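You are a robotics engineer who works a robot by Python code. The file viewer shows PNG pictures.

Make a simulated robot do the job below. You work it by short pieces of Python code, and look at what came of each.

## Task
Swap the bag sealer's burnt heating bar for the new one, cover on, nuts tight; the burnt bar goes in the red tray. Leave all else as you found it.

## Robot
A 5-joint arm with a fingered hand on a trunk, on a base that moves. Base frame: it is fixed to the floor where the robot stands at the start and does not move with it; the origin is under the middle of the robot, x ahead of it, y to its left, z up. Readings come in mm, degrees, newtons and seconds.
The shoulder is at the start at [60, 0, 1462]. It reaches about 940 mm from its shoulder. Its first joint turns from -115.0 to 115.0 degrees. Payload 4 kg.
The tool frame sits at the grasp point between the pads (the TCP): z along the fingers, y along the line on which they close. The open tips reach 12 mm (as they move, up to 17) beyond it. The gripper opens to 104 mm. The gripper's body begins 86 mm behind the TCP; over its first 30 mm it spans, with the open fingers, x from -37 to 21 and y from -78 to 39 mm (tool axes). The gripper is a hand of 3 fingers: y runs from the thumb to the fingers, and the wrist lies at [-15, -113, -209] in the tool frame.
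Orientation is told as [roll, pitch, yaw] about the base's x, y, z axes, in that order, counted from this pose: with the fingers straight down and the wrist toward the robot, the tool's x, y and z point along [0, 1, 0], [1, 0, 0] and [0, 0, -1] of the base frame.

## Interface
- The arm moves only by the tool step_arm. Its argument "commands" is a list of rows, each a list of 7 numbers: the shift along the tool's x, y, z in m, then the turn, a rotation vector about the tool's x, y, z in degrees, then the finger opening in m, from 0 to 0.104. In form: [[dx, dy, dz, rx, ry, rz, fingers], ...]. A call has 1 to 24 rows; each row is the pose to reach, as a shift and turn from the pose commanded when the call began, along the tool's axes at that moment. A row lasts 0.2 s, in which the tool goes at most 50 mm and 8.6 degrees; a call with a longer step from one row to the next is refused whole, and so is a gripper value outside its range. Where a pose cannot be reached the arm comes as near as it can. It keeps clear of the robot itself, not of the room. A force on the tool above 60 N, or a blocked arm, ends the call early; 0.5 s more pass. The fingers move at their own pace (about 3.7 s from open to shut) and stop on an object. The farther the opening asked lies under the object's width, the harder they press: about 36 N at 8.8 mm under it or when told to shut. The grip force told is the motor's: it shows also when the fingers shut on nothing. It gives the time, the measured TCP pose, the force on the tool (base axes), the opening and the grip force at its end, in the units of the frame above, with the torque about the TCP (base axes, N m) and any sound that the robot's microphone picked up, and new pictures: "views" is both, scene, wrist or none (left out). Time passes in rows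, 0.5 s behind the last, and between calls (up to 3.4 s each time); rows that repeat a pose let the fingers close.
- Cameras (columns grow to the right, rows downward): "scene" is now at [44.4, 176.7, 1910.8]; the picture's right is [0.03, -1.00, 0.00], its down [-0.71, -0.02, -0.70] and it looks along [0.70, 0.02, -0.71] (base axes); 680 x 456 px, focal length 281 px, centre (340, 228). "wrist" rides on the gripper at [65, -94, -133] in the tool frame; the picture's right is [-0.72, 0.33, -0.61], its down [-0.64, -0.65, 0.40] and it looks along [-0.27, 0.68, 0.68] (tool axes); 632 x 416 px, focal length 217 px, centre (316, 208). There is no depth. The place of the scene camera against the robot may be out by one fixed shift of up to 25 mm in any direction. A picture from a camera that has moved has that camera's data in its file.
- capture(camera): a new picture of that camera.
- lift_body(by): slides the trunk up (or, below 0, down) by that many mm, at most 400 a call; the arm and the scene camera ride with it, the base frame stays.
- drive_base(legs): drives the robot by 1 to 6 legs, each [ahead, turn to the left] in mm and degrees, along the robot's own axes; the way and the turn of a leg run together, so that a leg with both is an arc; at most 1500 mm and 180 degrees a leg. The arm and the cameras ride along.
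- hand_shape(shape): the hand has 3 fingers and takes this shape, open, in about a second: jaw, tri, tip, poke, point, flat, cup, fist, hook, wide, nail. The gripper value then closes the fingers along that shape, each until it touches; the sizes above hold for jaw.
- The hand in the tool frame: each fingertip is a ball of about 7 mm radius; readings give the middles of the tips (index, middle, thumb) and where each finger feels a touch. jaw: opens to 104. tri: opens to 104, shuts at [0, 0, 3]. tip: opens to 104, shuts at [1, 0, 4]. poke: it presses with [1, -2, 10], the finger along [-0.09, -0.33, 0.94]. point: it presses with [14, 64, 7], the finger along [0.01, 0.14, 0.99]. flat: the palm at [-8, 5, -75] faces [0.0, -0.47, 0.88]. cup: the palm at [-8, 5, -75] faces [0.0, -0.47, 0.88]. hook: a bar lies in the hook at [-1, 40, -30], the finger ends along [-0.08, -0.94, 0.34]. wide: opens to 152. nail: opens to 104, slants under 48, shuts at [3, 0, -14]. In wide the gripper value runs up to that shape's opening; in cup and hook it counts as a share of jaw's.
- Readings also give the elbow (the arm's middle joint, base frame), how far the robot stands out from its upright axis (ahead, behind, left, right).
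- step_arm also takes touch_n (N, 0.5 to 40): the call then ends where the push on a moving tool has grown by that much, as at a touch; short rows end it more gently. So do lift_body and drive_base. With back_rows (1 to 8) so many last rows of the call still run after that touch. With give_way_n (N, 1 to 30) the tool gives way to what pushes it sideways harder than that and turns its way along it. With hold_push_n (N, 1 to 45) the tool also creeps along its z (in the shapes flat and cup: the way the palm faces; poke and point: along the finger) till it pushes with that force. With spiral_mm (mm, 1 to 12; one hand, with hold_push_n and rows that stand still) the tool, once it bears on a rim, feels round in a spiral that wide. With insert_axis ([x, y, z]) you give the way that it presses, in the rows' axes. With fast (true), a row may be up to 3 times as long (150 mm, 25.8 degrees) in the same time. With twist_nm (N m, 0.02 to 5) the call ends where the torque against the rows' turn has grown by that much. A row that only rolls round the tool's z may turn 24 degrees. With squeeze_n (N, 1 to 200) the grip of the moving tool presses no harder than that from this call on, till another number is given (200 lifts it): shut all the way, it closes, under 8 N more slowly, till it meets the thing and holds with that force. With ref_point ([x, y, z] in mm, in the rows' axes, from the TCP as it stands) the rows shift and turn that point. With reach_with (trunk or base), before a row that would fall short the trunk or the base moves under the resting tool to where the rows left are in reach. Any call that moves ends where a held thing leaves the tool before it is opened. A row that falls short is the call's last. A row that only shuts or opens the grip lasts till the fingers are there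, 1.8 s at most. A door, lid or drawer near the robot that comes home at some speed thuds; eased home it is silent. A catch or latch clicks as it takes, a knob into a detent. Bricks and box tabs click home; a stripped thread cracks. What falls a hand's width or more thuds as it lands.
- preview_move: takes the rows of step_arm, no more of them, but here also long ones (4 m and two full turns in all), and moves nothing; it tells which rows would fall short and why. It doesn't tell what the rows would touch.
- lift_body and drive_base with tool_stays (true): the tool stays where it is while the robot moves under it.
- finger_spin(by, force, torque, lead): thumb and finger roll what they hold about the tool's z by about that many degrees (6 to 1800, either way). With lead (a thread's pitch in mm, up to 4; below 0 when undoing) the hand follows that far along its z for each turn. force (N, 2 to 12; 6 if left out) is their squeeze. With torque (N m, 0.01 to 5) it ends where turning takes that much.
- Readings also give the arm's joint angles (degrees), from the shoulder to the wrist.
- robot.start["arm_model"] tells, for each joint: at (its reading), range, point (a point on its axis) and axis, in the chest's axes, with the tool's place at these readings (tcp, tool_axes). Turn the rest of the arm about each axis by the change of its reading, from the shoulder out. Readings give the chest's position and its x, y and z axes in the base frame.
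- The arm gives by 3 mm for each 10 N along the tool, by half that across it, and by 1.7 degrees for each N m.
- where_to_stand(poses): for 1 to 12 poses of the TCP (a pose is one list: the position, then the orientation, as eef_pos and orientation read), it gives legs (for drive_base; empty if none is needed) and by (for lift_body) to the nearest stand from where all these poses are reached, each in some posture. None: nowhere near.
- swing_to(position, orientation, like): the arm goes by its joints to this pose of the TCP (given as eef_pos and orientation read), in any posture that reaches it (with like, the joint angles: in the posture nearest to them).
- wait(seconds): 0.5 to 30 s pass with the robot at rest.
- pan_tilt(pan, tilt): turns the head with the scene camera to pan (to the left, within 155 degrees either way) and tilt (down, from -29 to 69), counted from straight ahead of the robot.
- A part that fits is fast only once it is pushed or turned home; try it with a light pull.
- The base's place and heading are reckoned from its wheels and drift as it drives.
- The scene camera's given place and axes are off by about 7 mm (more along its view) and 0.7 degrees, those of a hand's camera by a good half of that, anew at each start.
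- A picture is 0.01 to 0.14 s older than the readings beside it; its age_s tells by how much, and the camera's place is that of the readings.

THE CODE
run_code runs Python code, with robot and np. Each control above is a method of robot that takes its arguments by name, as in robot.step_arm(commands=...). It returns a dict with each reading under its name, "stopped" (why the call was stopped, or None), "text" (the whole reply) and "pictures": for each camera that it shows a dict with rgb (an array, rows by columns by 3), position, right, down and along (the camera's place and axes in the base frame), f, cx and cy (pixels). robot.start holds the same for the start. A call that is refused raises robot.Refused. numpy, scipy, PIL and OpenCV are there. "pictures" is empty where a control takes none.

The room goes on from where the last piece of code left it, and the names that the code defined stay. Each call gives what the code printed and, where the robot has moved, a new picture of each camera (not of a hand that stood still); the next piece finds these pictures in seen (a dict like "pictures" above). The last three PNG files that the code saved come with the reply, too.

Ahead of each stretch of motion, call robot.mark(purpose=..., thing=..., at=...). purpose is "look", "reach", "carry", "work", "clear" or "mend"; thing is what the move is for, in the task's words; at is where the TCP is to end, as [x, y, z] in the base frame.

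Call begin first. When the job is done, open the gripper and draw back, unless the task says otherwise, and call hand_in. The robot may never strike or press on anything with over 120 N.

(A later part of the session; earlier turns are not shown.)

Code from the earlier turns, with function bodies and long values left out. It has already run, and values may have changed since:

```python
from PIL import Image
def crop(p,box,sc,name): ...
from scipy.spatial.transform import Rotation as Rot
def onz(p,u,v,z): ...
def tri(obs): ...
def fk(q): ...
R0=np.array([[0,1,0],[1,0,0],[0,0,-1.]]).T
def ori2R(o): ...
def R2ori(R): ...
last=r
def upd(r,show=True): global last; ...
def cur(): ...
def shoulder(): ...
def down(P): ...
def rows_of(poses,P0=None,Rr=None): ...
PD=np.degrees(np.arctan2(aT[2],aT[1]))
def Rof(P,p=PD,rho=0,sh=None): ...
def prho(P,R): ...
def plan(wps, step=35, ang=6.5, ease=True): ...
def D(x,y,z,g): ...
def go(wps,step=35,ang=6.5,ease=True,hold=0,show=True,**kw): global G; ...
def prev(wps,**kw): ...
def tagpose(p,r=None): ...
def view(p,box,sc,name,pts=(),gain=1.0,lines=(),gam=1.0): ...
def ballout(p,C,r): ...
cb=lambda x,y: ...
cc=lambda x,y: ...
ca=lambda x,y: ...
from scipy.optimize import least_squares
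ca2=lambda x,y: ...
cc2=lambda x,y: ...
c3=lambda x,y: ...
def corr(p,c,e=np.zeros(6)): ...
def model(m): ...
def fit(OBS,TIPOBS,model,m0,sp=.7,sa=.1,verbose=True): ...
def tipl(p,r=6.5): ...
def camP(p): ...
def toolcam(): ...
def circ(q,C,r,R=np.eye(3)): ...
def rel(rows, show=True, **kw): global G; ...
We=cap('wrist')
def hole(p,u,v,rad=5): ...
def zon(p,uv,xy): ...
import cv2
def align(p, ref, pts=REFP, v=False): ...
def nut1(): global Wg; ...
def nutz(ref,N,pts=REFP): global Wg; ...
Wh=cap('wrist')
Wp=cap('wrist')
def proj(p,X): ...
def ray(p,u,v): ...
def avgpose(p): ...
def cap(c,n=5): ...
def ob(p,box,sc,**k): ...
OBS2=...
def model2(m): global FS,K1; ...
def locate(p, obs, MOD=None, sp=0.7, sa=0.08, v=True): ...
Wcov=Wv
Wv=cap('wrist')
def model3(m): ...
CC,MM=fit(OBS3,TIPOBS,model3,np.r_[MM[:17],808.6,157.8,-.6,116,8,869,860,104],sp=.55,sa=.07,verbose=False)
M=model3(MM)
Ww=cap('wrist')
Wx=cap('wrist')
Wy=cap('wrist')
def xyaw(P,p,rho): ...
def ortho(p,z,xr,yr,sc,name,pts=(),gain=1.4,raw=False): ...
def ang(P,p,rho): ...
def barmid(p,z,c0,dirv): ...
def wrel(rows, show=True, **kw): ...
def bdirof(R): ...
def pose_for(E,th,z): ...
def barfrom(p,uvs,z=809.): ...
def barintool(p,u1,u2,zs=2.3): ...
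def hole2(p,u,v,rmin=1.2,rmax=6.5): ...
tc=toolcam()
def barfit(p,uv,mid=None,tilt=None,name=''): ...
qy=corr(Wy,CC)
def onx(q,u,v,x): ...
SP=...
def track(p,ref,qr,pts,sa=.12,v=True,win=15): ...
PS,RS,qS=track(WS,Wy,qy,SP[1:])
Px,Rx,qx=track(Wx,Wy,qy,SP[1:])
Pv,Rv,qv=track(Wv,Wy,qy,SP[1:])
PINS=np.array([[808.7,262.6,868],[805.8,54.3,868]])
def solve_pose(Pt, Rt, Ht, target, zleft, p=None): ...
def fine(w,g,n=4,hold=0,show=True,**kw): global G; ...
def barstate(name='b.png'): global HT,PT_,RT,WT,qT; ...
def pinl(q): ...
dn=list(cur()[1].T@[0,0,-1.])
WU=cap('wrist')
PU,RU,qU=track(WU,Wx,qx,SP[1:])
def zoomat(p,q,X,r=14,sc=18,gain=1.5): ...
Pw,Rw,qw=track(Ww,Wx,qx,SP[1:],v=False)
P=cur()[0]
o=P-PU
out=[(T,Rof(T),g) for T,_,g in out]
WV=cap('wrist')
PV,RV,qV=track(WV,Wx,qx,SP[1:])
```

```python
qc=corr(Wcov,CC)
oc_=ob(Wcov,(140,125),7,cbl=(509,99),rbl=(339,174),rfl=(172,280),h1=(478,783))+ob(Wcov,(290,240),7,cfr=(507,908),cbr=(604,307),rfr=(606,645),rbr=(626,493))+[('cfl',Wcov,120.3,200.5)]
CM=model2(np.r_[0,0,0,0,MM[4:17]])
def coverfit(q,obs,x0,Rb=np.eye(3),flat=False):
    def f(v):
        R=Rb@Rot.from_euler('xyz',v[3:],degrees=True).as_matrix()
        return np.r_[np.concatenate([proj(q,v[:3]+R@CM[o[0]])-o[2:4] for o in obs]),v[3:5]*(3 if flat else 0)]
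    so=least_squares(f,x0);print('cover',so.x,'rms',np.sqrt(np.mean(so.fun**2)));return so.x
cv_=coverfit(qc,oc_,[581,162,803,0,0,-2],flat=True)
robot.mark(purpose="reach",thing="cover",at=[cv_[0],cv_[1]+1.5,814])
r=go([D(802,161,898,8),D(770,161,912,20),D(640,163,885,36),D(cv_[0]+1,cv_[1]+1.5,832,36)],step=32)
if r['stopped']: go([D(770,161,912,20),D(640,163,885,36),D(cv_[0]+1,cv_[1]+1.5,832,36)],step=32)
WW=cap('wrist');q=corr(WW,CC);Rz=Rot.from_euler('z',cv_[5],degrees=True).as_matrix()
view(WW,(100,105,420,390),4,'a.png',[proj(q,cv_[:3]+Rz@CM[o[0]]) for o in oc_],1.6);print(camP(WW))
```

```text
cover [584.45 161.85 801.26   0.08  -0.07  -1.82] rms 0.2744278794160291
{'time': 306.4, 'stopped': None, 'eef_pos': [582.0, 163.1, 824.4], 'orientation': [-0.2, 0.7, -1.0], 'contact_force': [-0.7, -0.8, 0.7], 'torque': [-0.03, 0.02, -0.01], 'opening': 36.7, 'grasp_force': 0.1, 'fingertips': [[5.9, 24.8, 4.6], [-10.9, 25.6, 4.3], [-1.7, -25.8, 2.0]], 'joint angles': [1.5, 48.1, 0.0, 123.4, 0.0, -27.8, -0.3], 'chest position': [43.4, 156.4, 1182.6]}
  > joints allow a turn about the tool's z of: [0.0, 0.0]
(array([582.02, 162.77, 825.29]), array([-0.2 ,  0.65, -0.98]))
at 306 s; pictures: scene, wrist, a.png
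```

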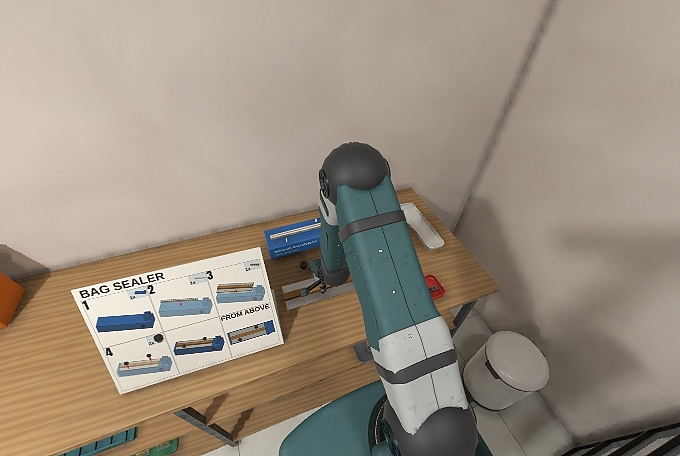

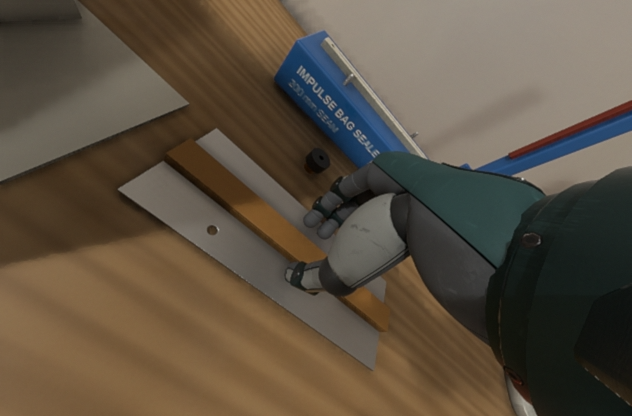

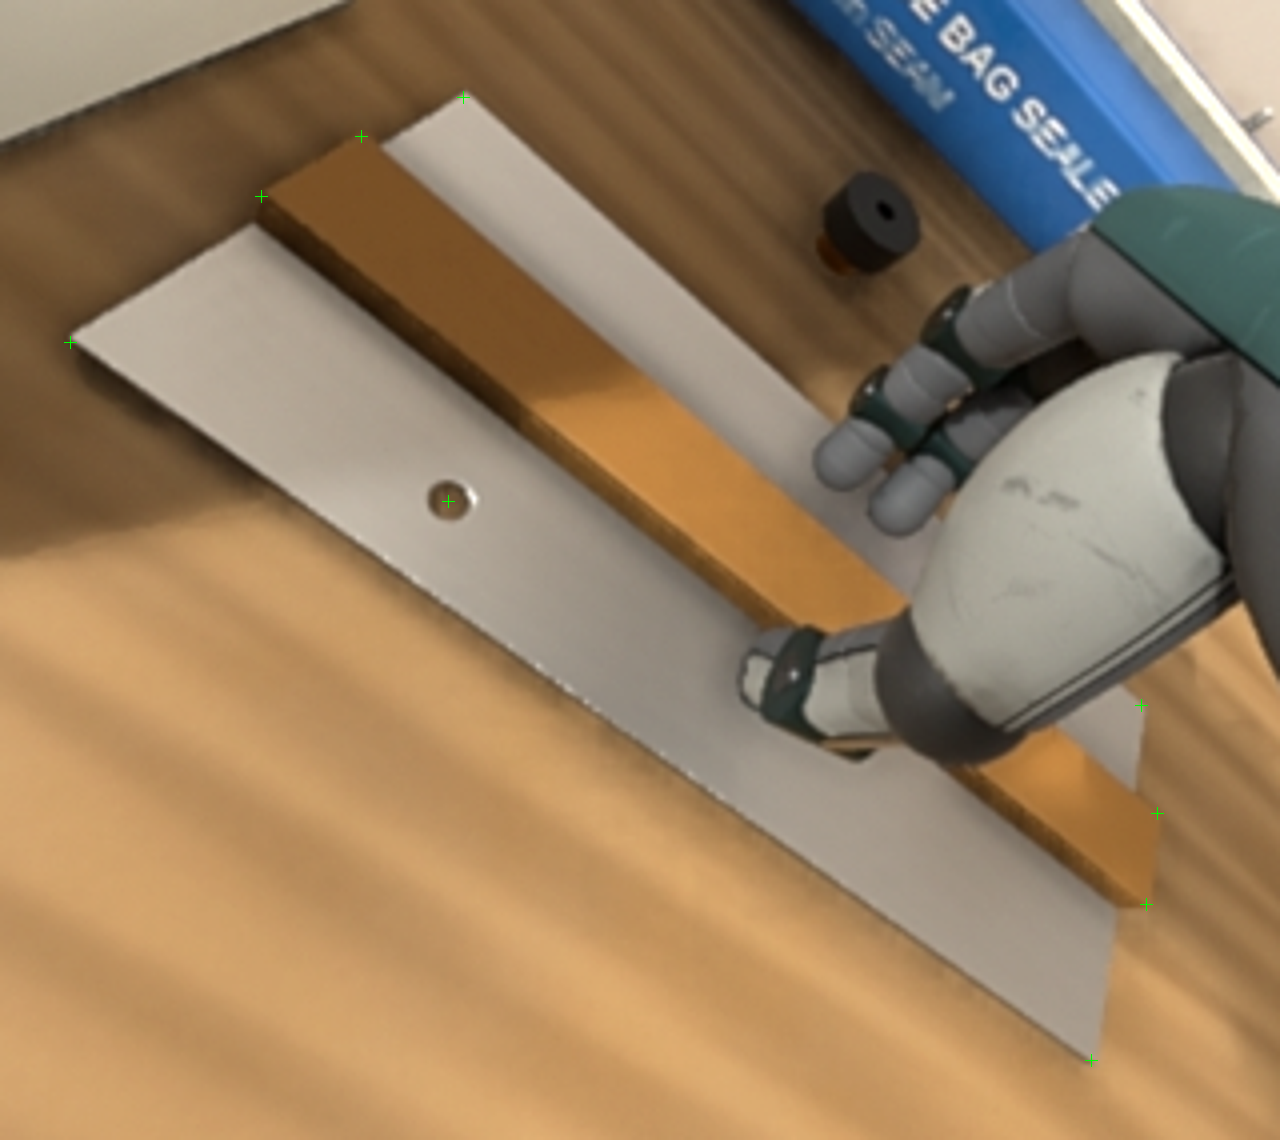

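```python
fine([585.4,163.6,819,PD,0],34,2,show=False)
wrel([[0,0,-z,34] for z in np.arange(1.5,9.1,1.5)],touch_n=1.8)
rel([[0,0,0,0],[0,0,0,0]],squeeze_n=18)
if last['stopped']: rel([[0,0,0,0],[0,0,0,0]],squeeze_n=18)
WX=cap('wrist')
if last['grasp_force']>12 and last['opening']>14:
    robot.mark(purpose="carry",thing="cover",at=[809,160,875])
    go([D(585.5,163.5,835,0),D(610,163,880,0),D(730,161,906,0),D(809,160,900,0)],step=24)
WY=cap('wrist');print(camP(WY))
view(WY,(80,105,260,285),6,'a.png',[],1.5);view(WY,(300,260,460,416),6,'b.png',[],1.5)
```

```text
{'time': 308.6, 'stopped': "stopped in row 4: the force on the tool changed by as much as was asked; the commanded pose now lies on the row's line, as far along as the tool got", 'eef_pos': [586.2, 164.7, 816.5], 'orientation': [-0.2, 0.2, -0.8], 'contact_force': [-0.6, -0.5, 0.6], 'torque': [0.0, -0.01, 0.01], 'opening': 34.0, 'grasp_force': 0.0, 'fingertips': [[6.5, 24.2, 4.2], [-11.1, 24.4, 4.2], [0.0, -25.2, 2.4]], 'joint angles': [1.4, 50.2, 0.0, 122.2, 0.0, -29.2, -0.3], 'chest position': [43.4, 156.5, 1182.5]}
  > joints allow a turn about the tool's z of: [0.0, 0.0]
  > stopped in row 4: the force on the tool changed by as much as was asked; the commanded pose now lies on the row's line, as far along as the tool got
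{'time': 310.1, 'stopped': None, 'eef_pos': [586.1, 164.7, 816.4], 'orientation': [-0.2, 0.2, -0.8], 'contact_force': [-0.3, -0.5, 0.2], 'torque': [0.03, 0.0, -0.01], 'opening': 19.3, 'grasp_force': 18.3, 'fingertips': [[5.7, 15.8, 2.8], [-11.5, 15.9, 4.1], [-0.5, -17.1, 2.7]], 'joint angles': [1.4, 50.2, 0.0, 122.2, 0.0, -29.2, -0.3], 'chest position': [43.4, 156.4, 1182.5]}
  > mean force: [-0.19, 0.18, 0.59]
  > touch: [[5.8, 12.7, 2.5], [-10.6, 11.3, 4.4], [0.2, -12.7, 2.8]]
  > joints allow a turn about the tool's z of: [0.0, 0.0]
{'time': 313.4, 'stopped': None, 'eef_pos': [809.3, 159.0, 899.5], 'orientation': [0.1, 0.1, -1.4], 'contact_force': [-0.1, -0.1, -2.4], 'torque': [0.0, 0.01, 0.01], 'opening': 18.6, 'grasp_force': 17.9, 'fingertips': [[5.7, 15.8, 2.8], [-11.5, 15.9, 4.1], [-0.5, -17.1, 2.7]], 'joint angles': [1.5, 58.8, 0.0, 75.0, 0.0, 9.3, 0.2], 'chest position': [43.6, 156.5, 1182.6]}
  > touch: [[5.3, 11.9, 3.4], [-11.1, 11.3, 4.5], [0.2, -13.0, 3.3]]
  > joints allow a turn about the tool's z of: [0.0, 0.0]
(array([808.84, 159.18, 898.87]), array([ 0.1 ,  0.08, -1.41]))
at 313 s; pictures: scene, wrist, a.png, b.png
```

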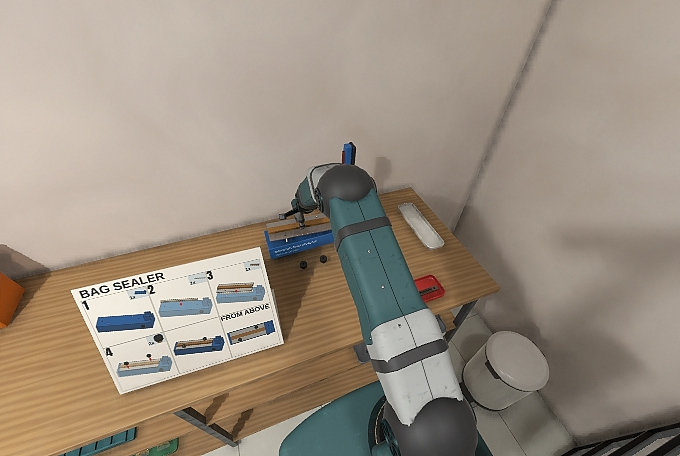

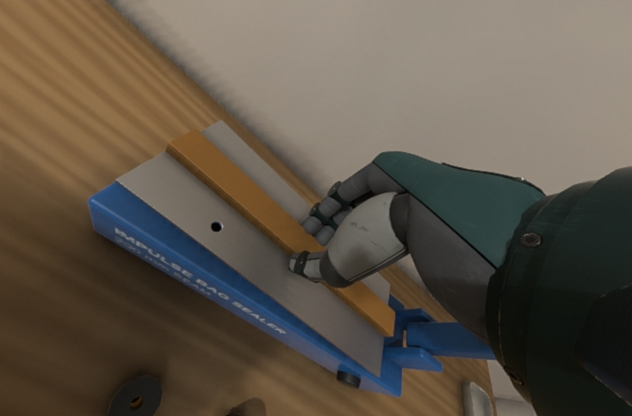

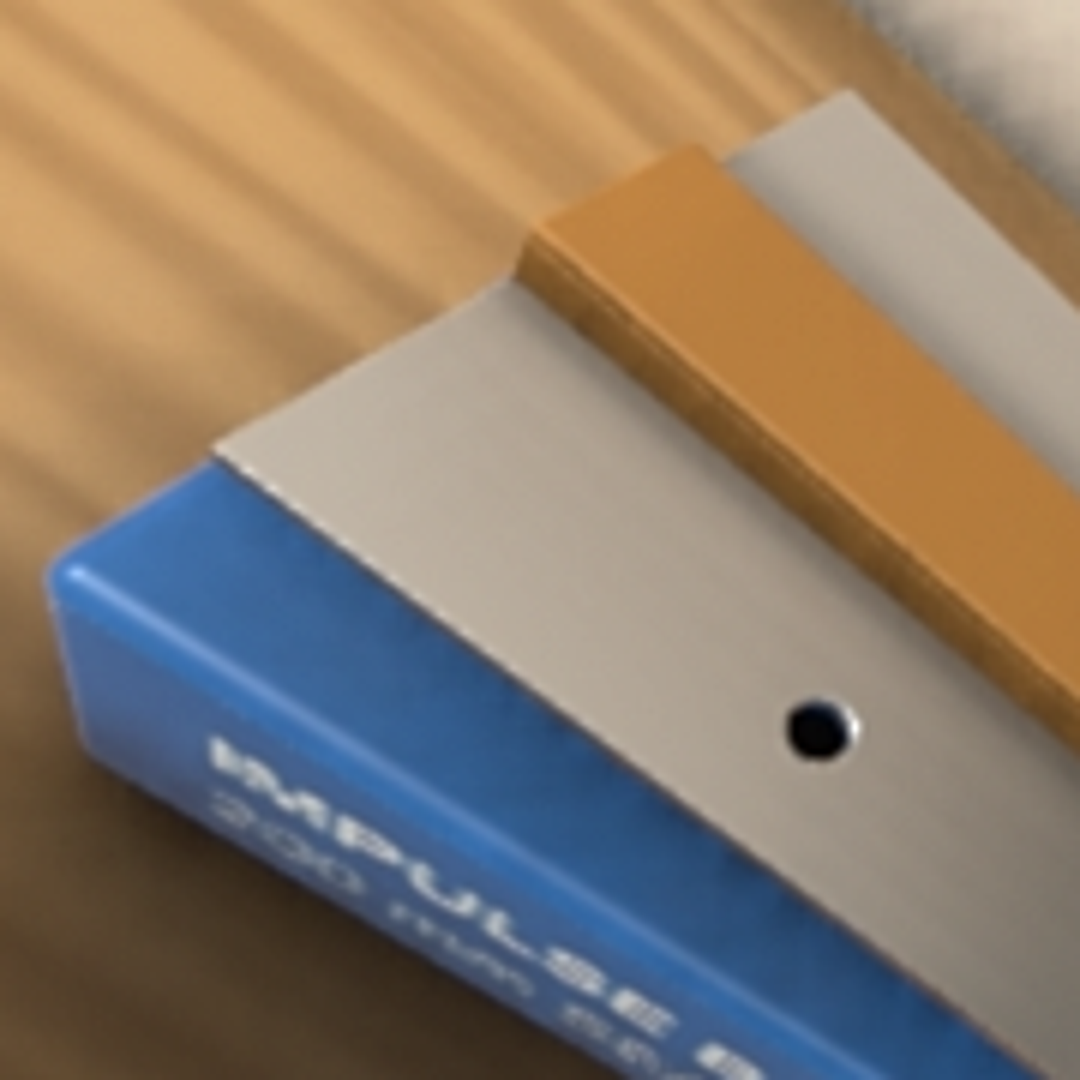

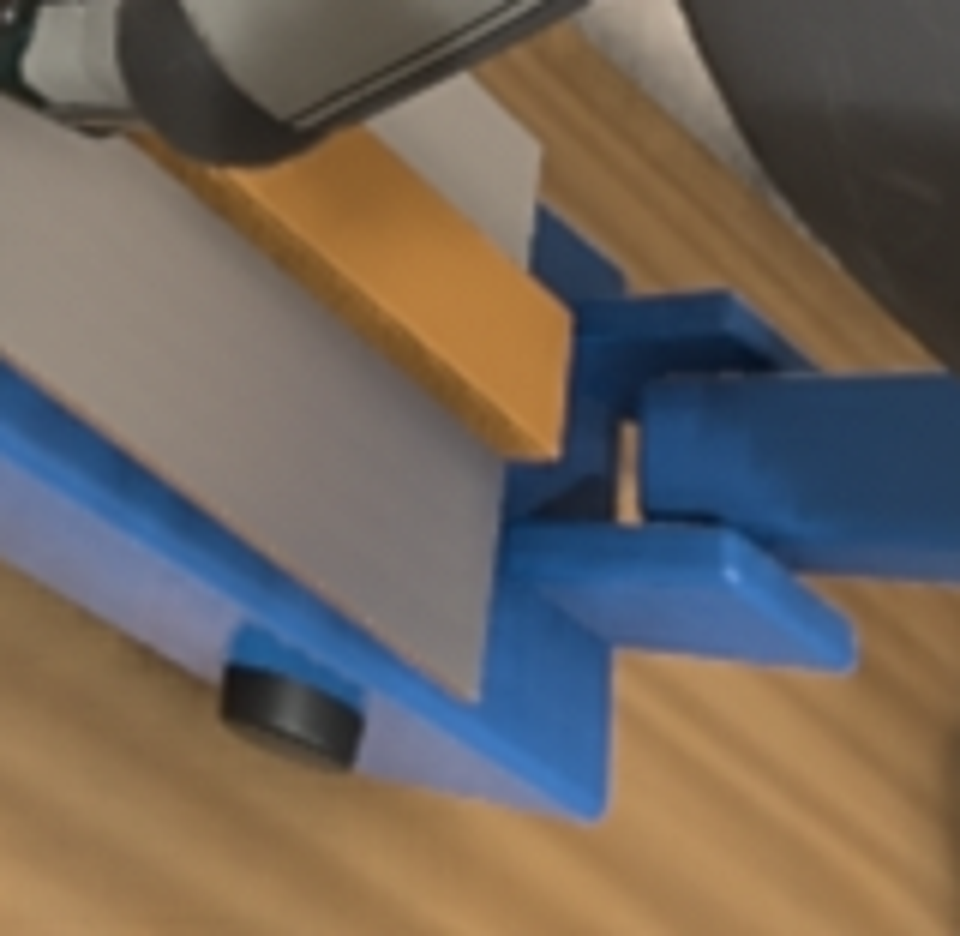

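```python
oY=ob(WY,(80,105),6,cfl=(211,447),cbl=(849,87),rfl=(532,221),rbl=(697,137),h1=(823,729))+ob(WY,(300,260),6,cfr=(477,703),cbr=(544,146),rfr=(557,463),rbr=(575,315))
Rb=R0.T  # cover axes as seen in the tool frame when the hand is upright
cy=coverfit(tc,oY,[0,0,12,0,0,0],Rb=Rb)
SPC=[SP[i] for i in(1,2,3,5,6,7,8,9,10,11)]
PY,RY,qY=track(WY,Wy,qy,SPC);Pp,Rp,qp=track(Wp,Wy,qy,[SP[i] for i in(1,2,3,5,6,7,8,10,11)])
seat=coverfit(qp,[o for o in OBS2 if o[1] is Wp],[808,158,863,0,0,0],flat=True)
Rs=Rot.from_euler('xyz',seat[3:],degrees=True).as_matrix();STUD=np.array([seat[:3]+Rs@CM[k] for k in('s1','s2')]);print('studs',STUD)
print('s1 direct',onz(qy,165+382/8,130+841/8,874.8),onz(qS,165+408/8,130+837/8,874.8),onz(qv,140+480/7,125+781/7,874.8),'pins mid',PINS.mean(0))
def covpts(c,keys=('h1','h2')):
    R=Rb@Rot.from_euler('xyz',c[3:],degrees=True).as_matrix();return np.array([c[:3]+R@(CM[k]-[0,0,2]) for k in keys]),R
HC,Rc=covpts(cy);print(PY,R2ori(RY),[PY+RY@h for h in HC],Rot.from_matrix(RY@Rc).as_euler('xyz',degrees=True))
```

```text
cover [-1.76 -0.57 12.19  2.4  -0.04 -1.46] rms 0.263107805679307
corr [-0.81 -0.65 -0.32  0.05 -0.04 -0.05] res [-0.15 -0.02  0.14  0.25 -0.04  0.01 -0.1  -0.14  0.05 -0.04 -0.   -0.03
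  0.1   0.03  0.25  0.01 -0.01  0.04 -0.13 -0.03]
corr [-1.01 -0.28 -0.46  0.17 -0.06  0.02] res [-0.05  0.07  0.01 -0.18  0.04  0.01 -0.19 -0.1   0.17  0.1  -0.02  0.06
  0.48  0.15 -0.27 -0.34  0.    0.05]
cover [807.96 157.91 863.12  -0.01  -0.    -0.65] rms 0.2115040190768498
studs [[777.97 223.19 874.78]
 [837.96  92.64 874.81]]
s1 direct [777.98 222.71 874.8 ] [778.1  222.86 874.8 ] [777.88 222.78 874.8 ] pins mid [807.25 158.45 868.  ]
[808.11 158.66 898.54] [ 0.1   0.09 -1.33] [array([779.96, 223.32, 887.21]), array([835.02,  90.74, 881.49])] [ 2.5   0.05 -2.79]
at 313 s; pictures: none, as the robot has not moved
```

```python
STUD=np.array([[778,222.95,874.8],[838,92.4,874.8]])
def covstate(name='a.png'):
    global WZ,PY,RY,qY,HC,cy,Rc
    WZ=cap('wrist');ref=(Wy,qy) if camP(WZ)[0][2]>888 else (Wx,qx);PY,RY,qY=track(WZ,*ref,SPC,v=False)
    R=Rb@Rot.from_euler('xyz',cy[3:],degrees=True).as_matrix()
    view(WZ,(80,100,440,400),3.5,name,[proj(tc,cy[:3]+R@CM[o[0]]) for o in oY]+[proj(qY,X) for X in STUD],1.5)
    HC,Rc=covpts(cy);print(PY,R2ori(RY),[PY+RY@h for h in HC],Rot.from_matrix(RY@Rc).as_euler('xyz',degrees=True))
w=solve_pose(PY,RY,HC,STUD,879.5)
fine(w,0,4);covstate()
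```

```text
now [779.96 223.32 887.21 835.02  90.74 881.49] move [ 0.45  1.03 -6.09 -2.43] -> [778.   222.94 879.5  838.    92.41 877.1 ]
{'time': 314.6, 'stopped': None, 'eef_pos': [809.6, 160.2, 893.1], 'orientation': [-1.4, 0.1, 0.9], 'contact_force': [1.2, 0.0, -0.4], 'torque': [0.02, -0.03, 0.0], 'opening': 18.5, 'grasp_force': 18.5, 'fingertips': [[5.7, 15.8, 2.8], [-11.5, 15.9, 4.1], [-0.1, -18.6, 4.0]], 'joint angles': [1.3, 59.5, 0.0, 74.5, 0.0, 9.1, -2.1], 'chest position': [43.6, 156.5, 1182.5]}
  > touch: [[5.7, 12.0, 3.4], [-11.1, 11.3, 3.9], [0.2, -13.5, 3.0]]
  > joints allow a turn about the tool's z of: [0.0, 0.0]
[808.67 160.53 893.47] [-1.23  0.21  0.81] [array([778.1 , 223.81, 880.72]), array([838.06,  93.28, 877.92])] [ 1.17  0.14 -0.65]
at 315 s; pictures: scene, wrist, a.png
```

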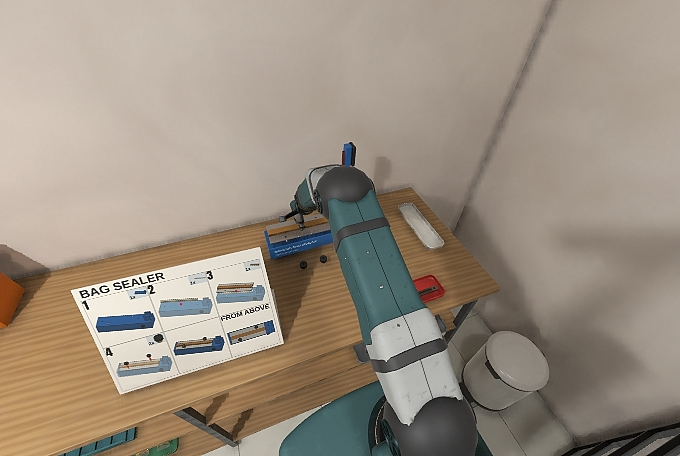

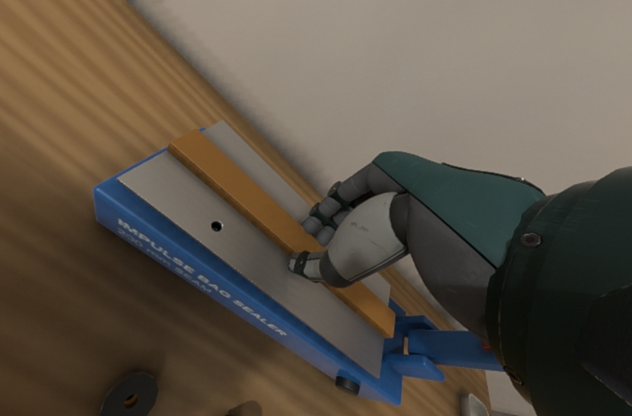

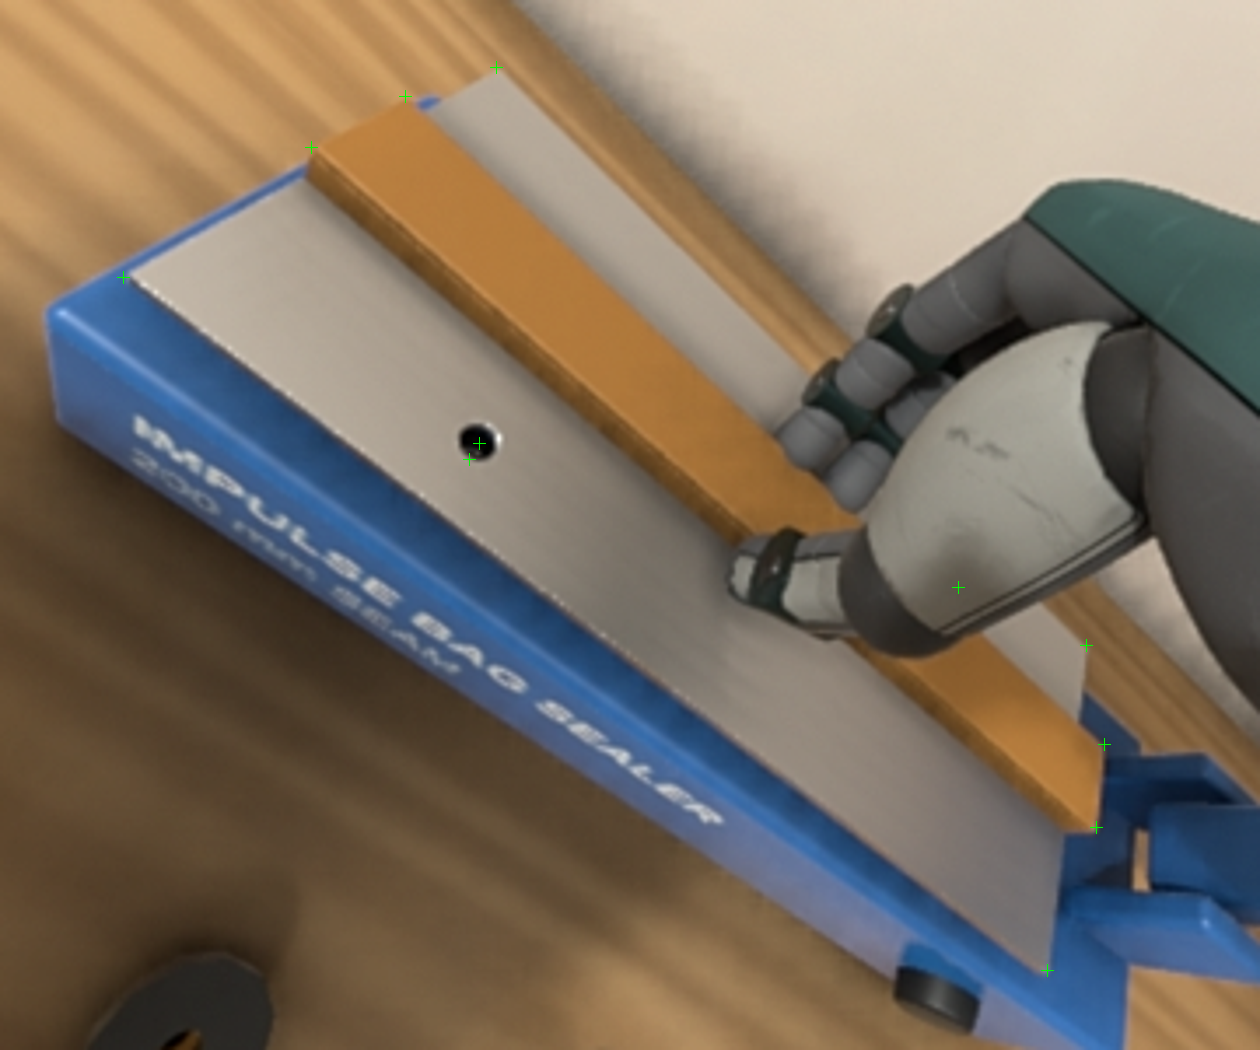

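```python
def covtrack(p):
    global cy
    f=lambda im:cv2.cvtColor(im,cv2.COLOR_RGB2HSV)[...,1].clip(60,110).astype(np.uint8)*2
    ks=[o for o in oY if o[0] in('cfl','cbl','cfr','cbr','h1')]
    a=np.float32([o[2:4] for o in ks])-.5
    b,st,_=cv2.calcOpticalFlowPyrLK(f(WY['rgb']),f(p['rgb']),a,None,winSize=(13,13),maxLevel=1,criteria=(3,50,.001))
    g=lambda im:cv2.cvtColor(im,cv2.COLOR_RGB2GRAY)
    b2,st,_=cv2.calcOpticalFlowPyrLK(g(WY['rgb']),g(p['rgb']),a,None,winSize=(15,15),maxLevel=1,criteria=(3,50,.001))
    i=[o[0] for o in ks].index('h1');b[i]=b2[i];print((b-a).ravel())
    R=Rb@Rot.from_euler('xyz',cy0[3:],degrees=True).as_matrix()
    def f2(v):
        R2=Rb@Rot.from_euler('xyz',v[3:],degrees=True).as_matrix()
        return np.r_[np.concatenate([proj(tc,v[:3]+R2@CM[o[0]])-proj(tc,cy0[:3]+R@CM[o[0]])-d for o,d in zip(ks,b-a)])/.3,(v[:3]-cy0[:3])/.3]
    cy=least_squares(f2,cy0,loss='soft_l1').x;print(cy)
cy0=cy.copy();covtrack(WZ);HC,Rc=covpts(cy)
w=solve_pose(PY,RY,HC,STUD,878.6)
robot.mark(purpose="work",thing="cover",at=[809,160,875])
P,R=cur();a=prho(P,R);T=np.array(w[:3])
out=[(T-[0,0,z],Rof(T,w[3],w[4]),0) for z in np.arange(0,19.6,1.5)]
upd(robot.step_arm(commands=rows_of(out,P,Rof(P,*a)),touch_n=4.5))
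covstate()
```

```text
[-1.84 -5.37  1.11  0.24  0.26 -0.59 -0.26  1.59  0.25  0.83]
[-1.6  -0.79 11.94  2.45  0.4  -1.96]
now [778.45 224.24 881.26 837.23  93.18 877.88] move [ 0.14 -0.93 -2.19 -0.71] -> [778.   222.94 878.6  838.    92.41 876.19]
{'time': 318.0, 'stopped': "stopped in row 14: the force on the tool changed by as much as was asked; the commanded pose now lies on the row's line, as far along as the tool got", 'eef_pos': [809.1, 159.6, 876.1], 'orientation': [-1.8, -0.1, 1.4], 'contact_force': [1.0, 0.1, 1.4], 'torque': [-0.01, 0.02, -0.02], 'opening': 18.5, 'grasp_force': 17.9, 'fingertips': [[5.7, 15.8, 2.8], [-11.5, 15.9, 4.1], [-0.1, -18.6, 4.0]], 'joint angles': [1.3, 61.6, 0.0, 73.8, 0.0, 7.4, -2.9], 'chest position': [43.4, 156.4, 1182.5]}
  > touch: [[5.8, 11.9, 3.5], [-10.8, 11.4, 4.6], [-0.2, -12.7, 3.5]]
  > joints allow a turn about the tool's z of: [0.0, 0.0]
  > stopped in row 14: the force on the tool changed by as much as was asked; the commanded pose now lies on the row's line, as far along as the tool got
[808.48 159.53 875.69] [-1.65  0.03  1.41] [array([777.63, 222.82, 862.92]), array([837.81,  92.37, 860.69])] [ 0.81  0.38 -0.56]
at 318 s; pictures: scene, wrist, a.png
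```

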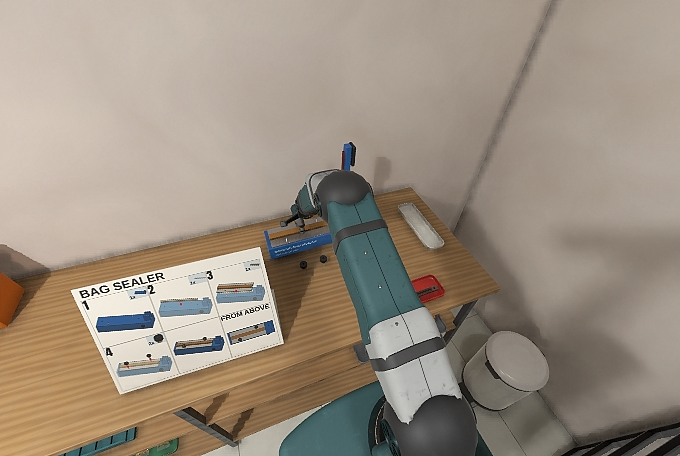

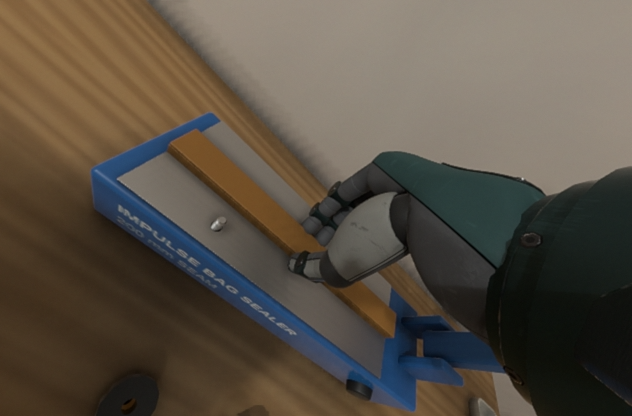

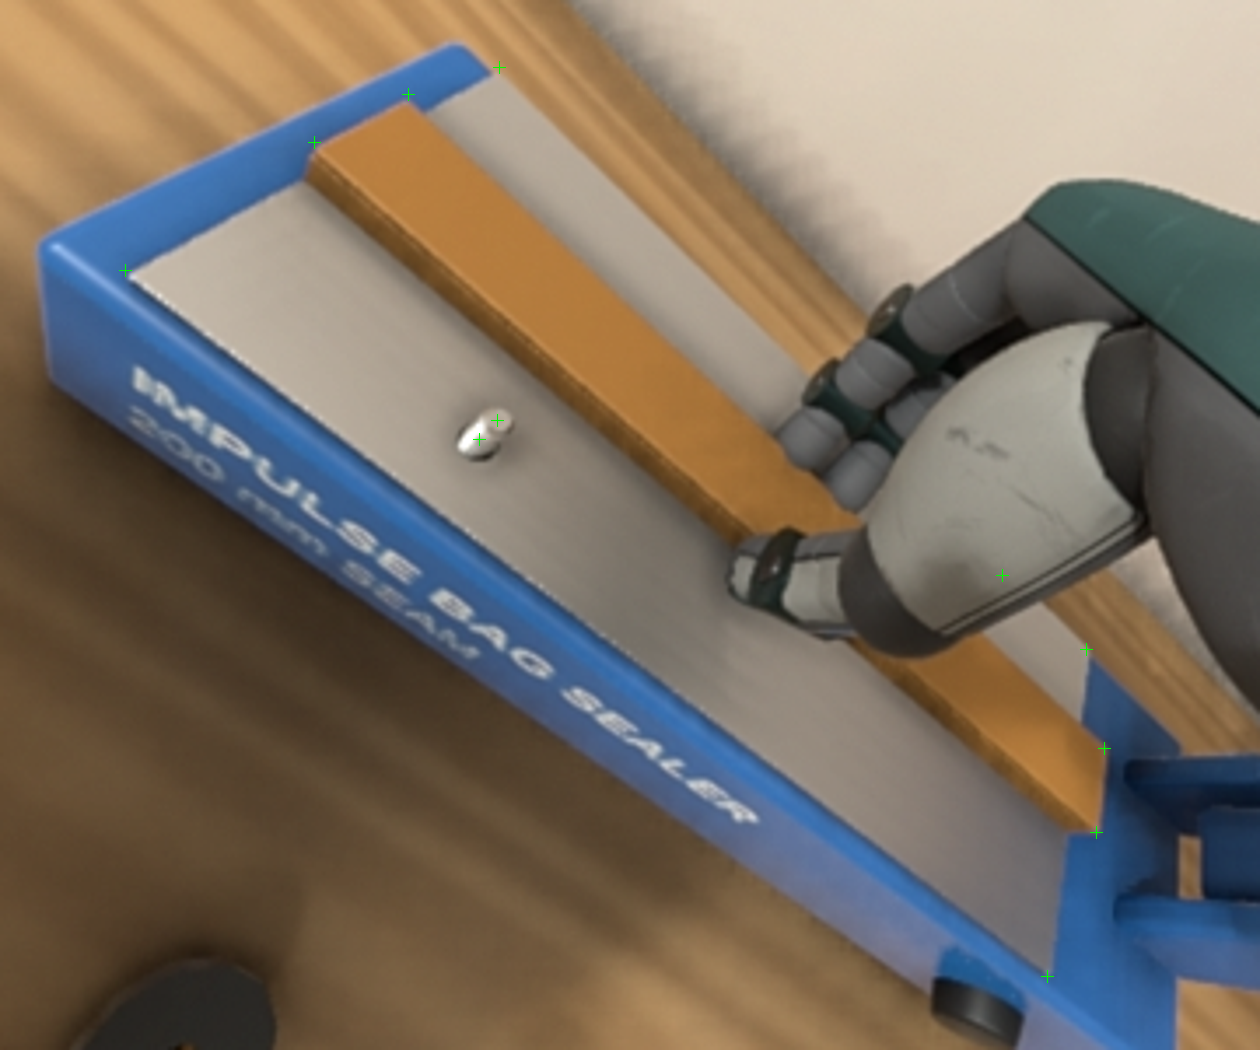

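```python
wrel([[0,0,-1.2,0],[0,0,-2.4,0]])
robot.mark(purpose="clear",thing="cover",at=[800,160,905])
wrel([[0,0,1.5,20],[0,0,2,30],[0,0,2,36],[0,0,7,40]])
P=cur()[0]
go([D(P[0]-3,160,895,60),D(790,163,908,80)],step=16)
upd(robot.hand_shape(shape='tip'),False);G=104.
W1=cap('wrist');P1,R1,q1=track(W1,Wp,qp,[SP[i] for i in(0,1,2,3,5,6,7,8,10,11)])
view(W1,(100,90,450,390),3.6,'a.png',[proj(q1,seat[:3]+Rs@CM[o[0]]) for o in oY],1.5)
S4=cap('scene');view(S4,(255,200,365,280),9,'b.png')
```

```text
{'time': 318.5, 'stopped': None, 'eef_pos': [808.9, 159.1, 876.0], 'orientation': [-1.8, -0.2, 1.4], 'contact_force': [0.0, -0.9, 4.0], 'torque': [0.01, 0.12, -0.01], 'opening': 18.5, 'grasp_force': 17.4, 'fingertips': [[5.7, 15.8, 2.8], [-11.5, 15.9, 4.1], [-0.1, -18.6, 4.0]], 'joint angles': [1.3, 61.7, 0.0, 73.8, 0.0, 7.3, -2.9], 'chest position': [43.1, 156.5, 1182.6]}
  > touch: [[5.7, 11.3, 2.2], [-11.2, 11.0, 4.0], [0.7, -13.5, 4.6]]
  > joints allow a turn about the tool's z of: [0.0, 0.0]
{'time': 320.4, 'stopped': None, 'eef_pos': [809.8, 159.2, 880.2], 'orientation': [-1.8, -0.2, 1.5], 'contact_force': [1.0, -0.1, 0.0], 'torque': [0.03, 0.03, -0.01], 'opening': 40.2, 'grasp_force': 0.0, 'fingertips': [[5.3, 27.4, 3.5], [-10.6, 26.8, 2.3], [-0.5, -27.8, 3.1]], 'joint angles': [1.3, 61.0, 0.0, 74.1, 0.0, 7.6, -2.9], 'chest position': [43.5, 156.4, 1182.5]}
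  > joints allow a turn about the tool's z of: [0.0, 0.0]
{'time': 321.3, 'stopped': None, 'eef_pos': [789.3, 161.0, 908.1], 'orientation': [-0.1, -0.1, -0.6], 'contact_force': [-0.5, -0.6, -0.2], 'torque': [0.03, 0.0, 0.04], 'opening': 79.7, 'grasp_force': 0.1, 'fingertips': [[6.3, 45.8, 4.1], [-11.0, 46.8, 3.9], [0.6, -48.1, 2.6]], 'joint angles': [1.3, 55.0, 0.0, 81.1, 0.0, 6.9, -0.3], 'chest position': [43.3, 156.4, 1182.5]}
  > joints allow a turn about the tool's z of: [0.0, 0.0]
corr [-0.15 -0.4   1.5   0.01 -0.36 -0.07] res [ 0.8   0.08  1.08 -0.22 -0.32 -1.32 -0.07 -0.05 -0.18  0.28  0.03  0.42
 -0.16  0.15 -0.5   0.33  0.02 -1.24  0.58 -0.15]
at 326 s; pictures: scene, wrist, a.png, b.png
```

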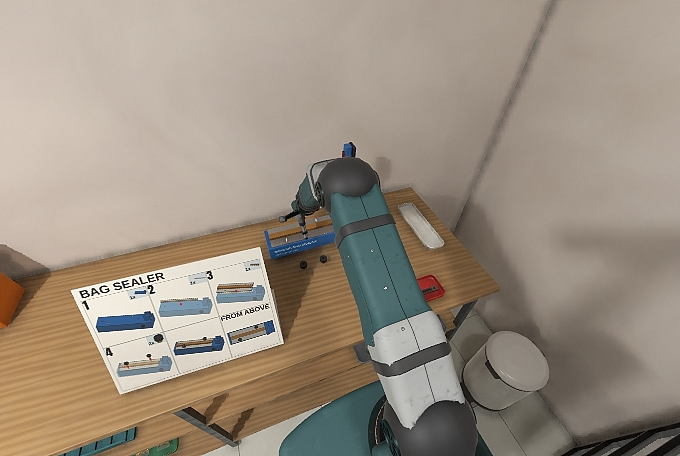

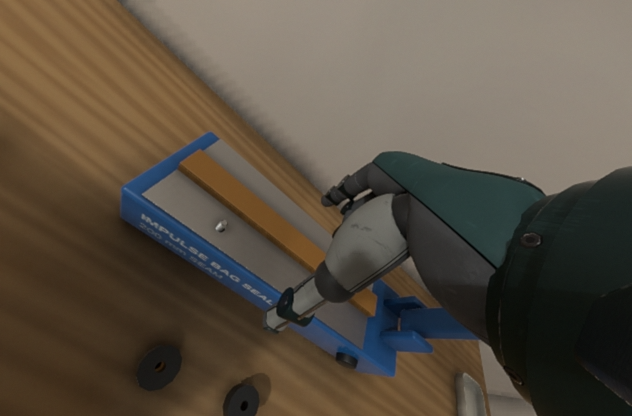

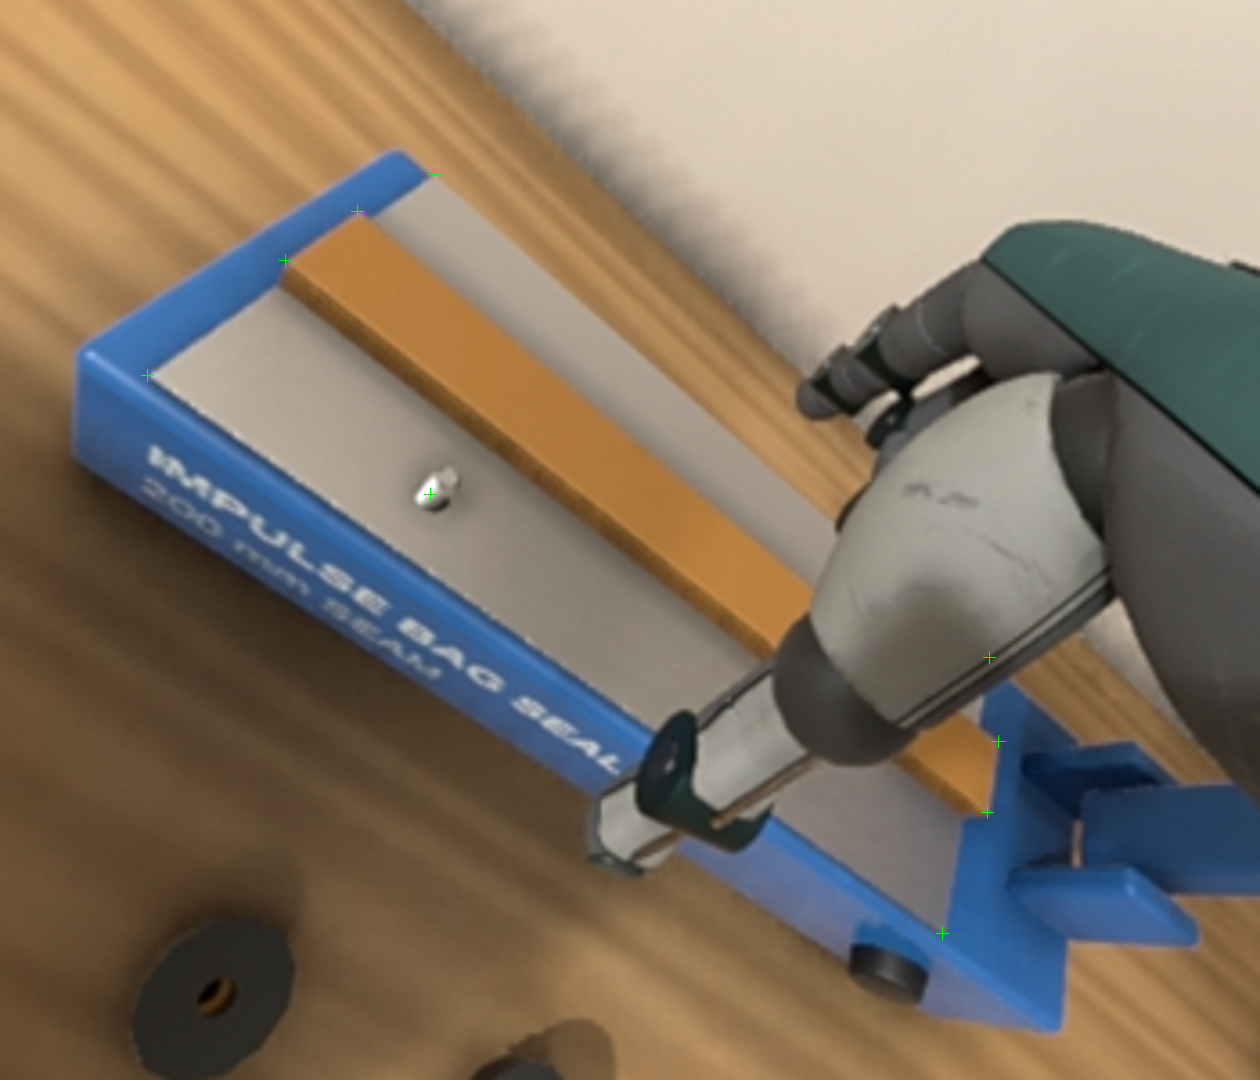

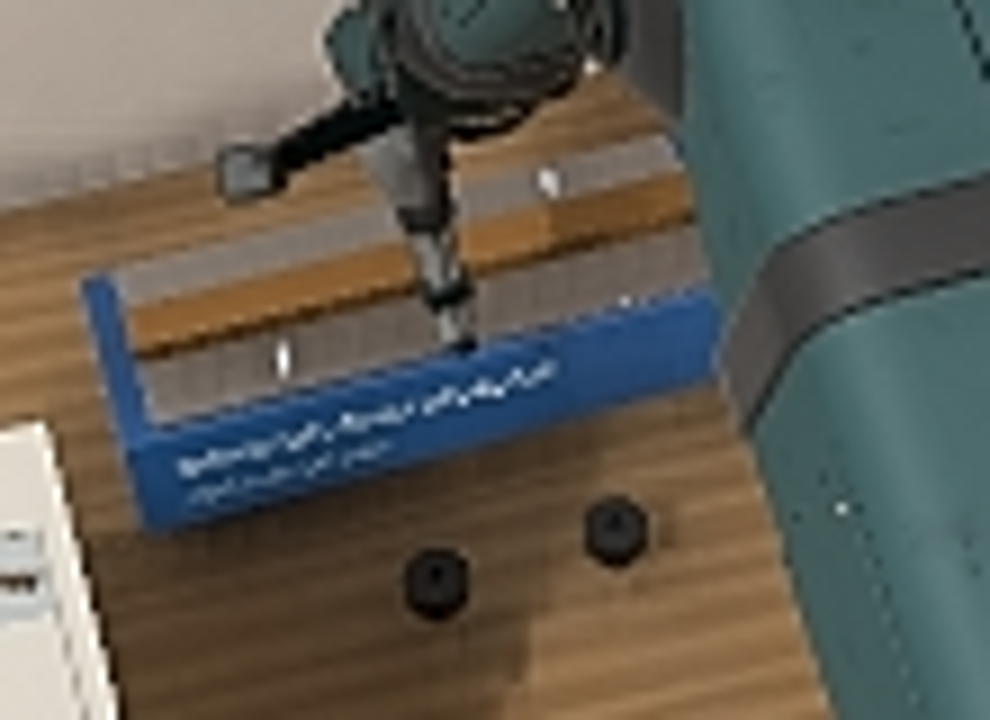

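```python
robot.mark(purpose="reach",thing="left nut",at=[686,190.5,822])
go([D(715,182,895,70),D(686,190.5,860,45),D(686,190.5,838,38)],step=16)
W2=cap('wrist');Pc,oc=camP(W2);q=corr(W2,CC);h=hole2(W2,*proj(q,M['t1']));X=onz(q,*h,824);print(h,X,Pc)
def nutdelta(p,X,zt):
    Pc,oc=camP(p);T=X-ori2R(oc)@[.7,-.5,0];T[2]=zt;return T-Pc
d=nutdelta(W2,X,822.2);print(d)
if np.linalg.norm(d[:2])<6:
    P=cur()[0]
    go([D(*(P+d*[.8,.8,.45]),38),D(*(P+d),36)],step=6,ease=False)
    W3b=cap('wrist');h=hole2(W3b,310,244);print(h,camP(W3b),onz(tc,*h,camP(W3b)[0][2]-824));view(W3b,(275,215,335,280),12,'a.png',[h],3)
```

```text
{'time': 329.4, 'stopped': None, 'eef_pos': [685.9, 191.6, 838.4], 'orientation': [0.1, -0.1, 1.7], 'contact_force': [0.5, -0.4, -0.8], 'torque': [0.02, 0.03, -0.01], 'opening': 34.3, 'grasp_force': 0.1, 'fingertips': [[0.6, 21.3, 3.7], [-9.2, -3.2, -47.8], [-0.2, -23.9, 3.4]], 'joint angles': [-1.5, 53.1, 0.0, 103.5, 0.0, -13.7, 0.1], 'chest position': [43.3, 156.4, 1182.5]}
  > joints allow a turn about the tool's z of: [0.0, 0.0]
[300.39 250.63] [684.88 190.58 824.  ] [685.75 191.33 837.09]
[ -0.34  -1.44 -14.89]
{'time': 330.3, 'stopped': None, 'eef_pos': [685.5, 191.1, 822.3], 'orientation': [0.1, -0.1, 1.7], 'contact_force': [0.4, 0.7, 0.0], 'torque': [0.02, -0.01, 0.01], 'opening': 34.3, 'grasp_force': 0.1, 'fingertips': [[0.2, 25.0, 3.5], [-9.6, -4.4, -47.0], [0.1, -26.7, 3.9]], 'joint angles': [-1.5, 55.1, 0.0, 102.6, 0.0, -14.9, 0.1], 'chest position': [43.6, 156.4, 1182.5]}
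  > joints allow a turn about the tool's z of: [0.0, 0.0]
[310.61 245.56] (array([685.48, 191.75, 822.23]), array([ 0.05, -0.09,  1.7 ])) [-0.51 -0.89 -1.77]
at 330 s; pictures: scene, wrist, a.png
```

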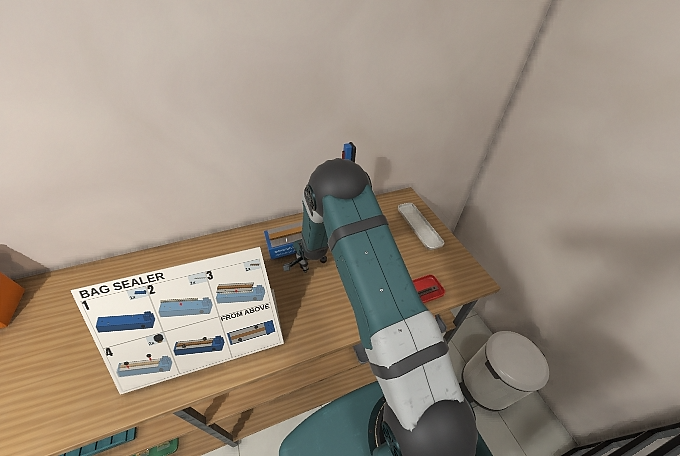

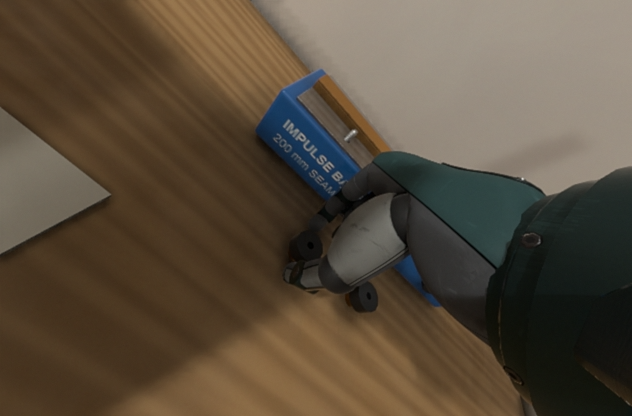

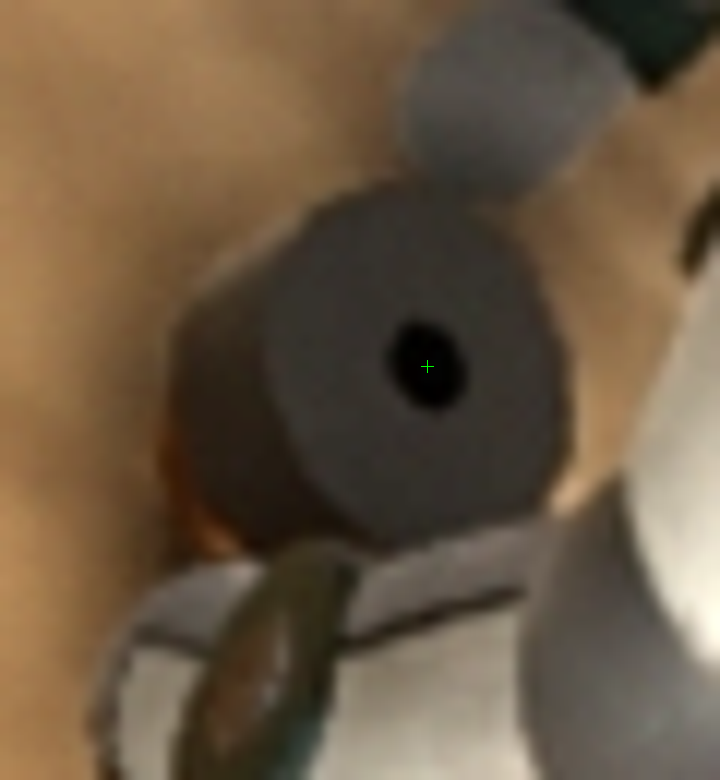

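```python
rel([[-.7,0,0,30],[-.7,0,0,0],[-.7,0,0,0]],squeeze_n=7)
W4=cap('wrist');print(hole2(W4,310,244))
robot.mark(purpose="carry",thing="left nut",at=[779,222,888])
go([D(686,191,850,0),D(705,197,900,0),D(765,217,916,0),D(779,222,905,0)],step=26)
W5=cap('wrist');h=hole2(W5,310,244);print(h,hole2(Wh,310,244))
RP1=[M[k] for k in('cfl','cbl','rfl','rbl','rfr','rbr','cfr')]+[np.array([761,250,845.]),np.array([760,150,845.]),np.array([750,28,828.])]
qh=corr(Wh,CC);P5,R5,q5=track(W5,Wh,qh,RP1);Pe,Re,qe=track(We,Wh,qh,RP1);print(P5,R2ori(R5),camP(Wh),Pe)
Image.fromarray(np.hstack([zoomat(p,tc,np.array([0,0,10.]),r=32,sc=7,gain=1.9) for p in(Wh,W4,W5)])).save('a.png')
```

```text
{'time': 332.0, 'stopped': None, 'eef_pos': [685.8, 190.8, 822.7], 'orientation': [0.0, -0.1, 1.7], 'contact_force': [-1.0, 0.5, 0.0], 'torque': [-0.01, 0.0, -0.01], 'opening': 23.2, 'grasp_force': 7.2, 'fingertips': [[0.2, 17.6, 3.3], [-8.7, -2.6, -53.3], [-0.1, -17.6, 2.8]], 'joint angles': [-1.4, 55.1, 0.0, 102.9, 0.0, -15.1, 0.1], 'chest position': [43.4, 156.5, 1182.5]}
  > mean force: [0.22, 0.29, 0.04]
  > touch: [[0.1, 11.8, 3.9], -, [0.2, -13.2, 2.3]]
  > joints allow a turn about the tool's z of: [0.0, 0.0]
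[310.08 244.96]
{'time': 334.1, 'stopped': None, 'eef_pos': [777.4, 220.8, 906.5], 'orientation': [-0.2, 0.1, 4.2], 'contact_force': [-0.2, -0.3, -0.5], 'torque': [-0.01, 0.0, -0.02], 'opening': 23.1, 'grasp_force': 7.0, 'fingertips': [[0.2, 17.6, 3.3], [-9.2, -2.7, -58.1], [-0.1, -17.6, 2.8]], 'joint angles': [-3.7, 54.1, 0.0, 83.4, 0.0, 5.6, -0.1], 'chest position': [43.4, 156.4, 1182.6]}
  > touch: [[0.1, 11.7, 2.8], -, [-0.2, -12.6, 3.1]]
  > joints allow a turn about the tool's z of: [0.0, 0.0]
[310.16 244.87] [310.57 244.46]
corr [ 1.13  0.02  0.76 -0.01 -0.23  0.01] res [-0.22 -0.18 -0.01  0.04  0.18 -0.25 -0.16  0.02 -0.05 -0.09 -0.16 -0.12
 -0.04 -0.15  0.47  0.26  0.26  0.31 -0.06  0.48]
corr [ 0.65 -0.06  1.27 -0.06 -0.04 -0.04] res [-0.14  0.1   0.07  0.07  0.17 -0.06 -0.03 -0.02 -0.12  0.19 -0.65 -0.23
  0.04 -0.22 -0.05 -0.13  0.07  0.01  0.73  0.36]
[778.48 221.29 905.89] [0.01 0.25 4.31] (array([778.48, 222.31, 904.99]), array([-0.05,  0.08,  4.21])) [778.87 222.16 886.39]
at 334 s; pictures: scene, wrist, a.png
```

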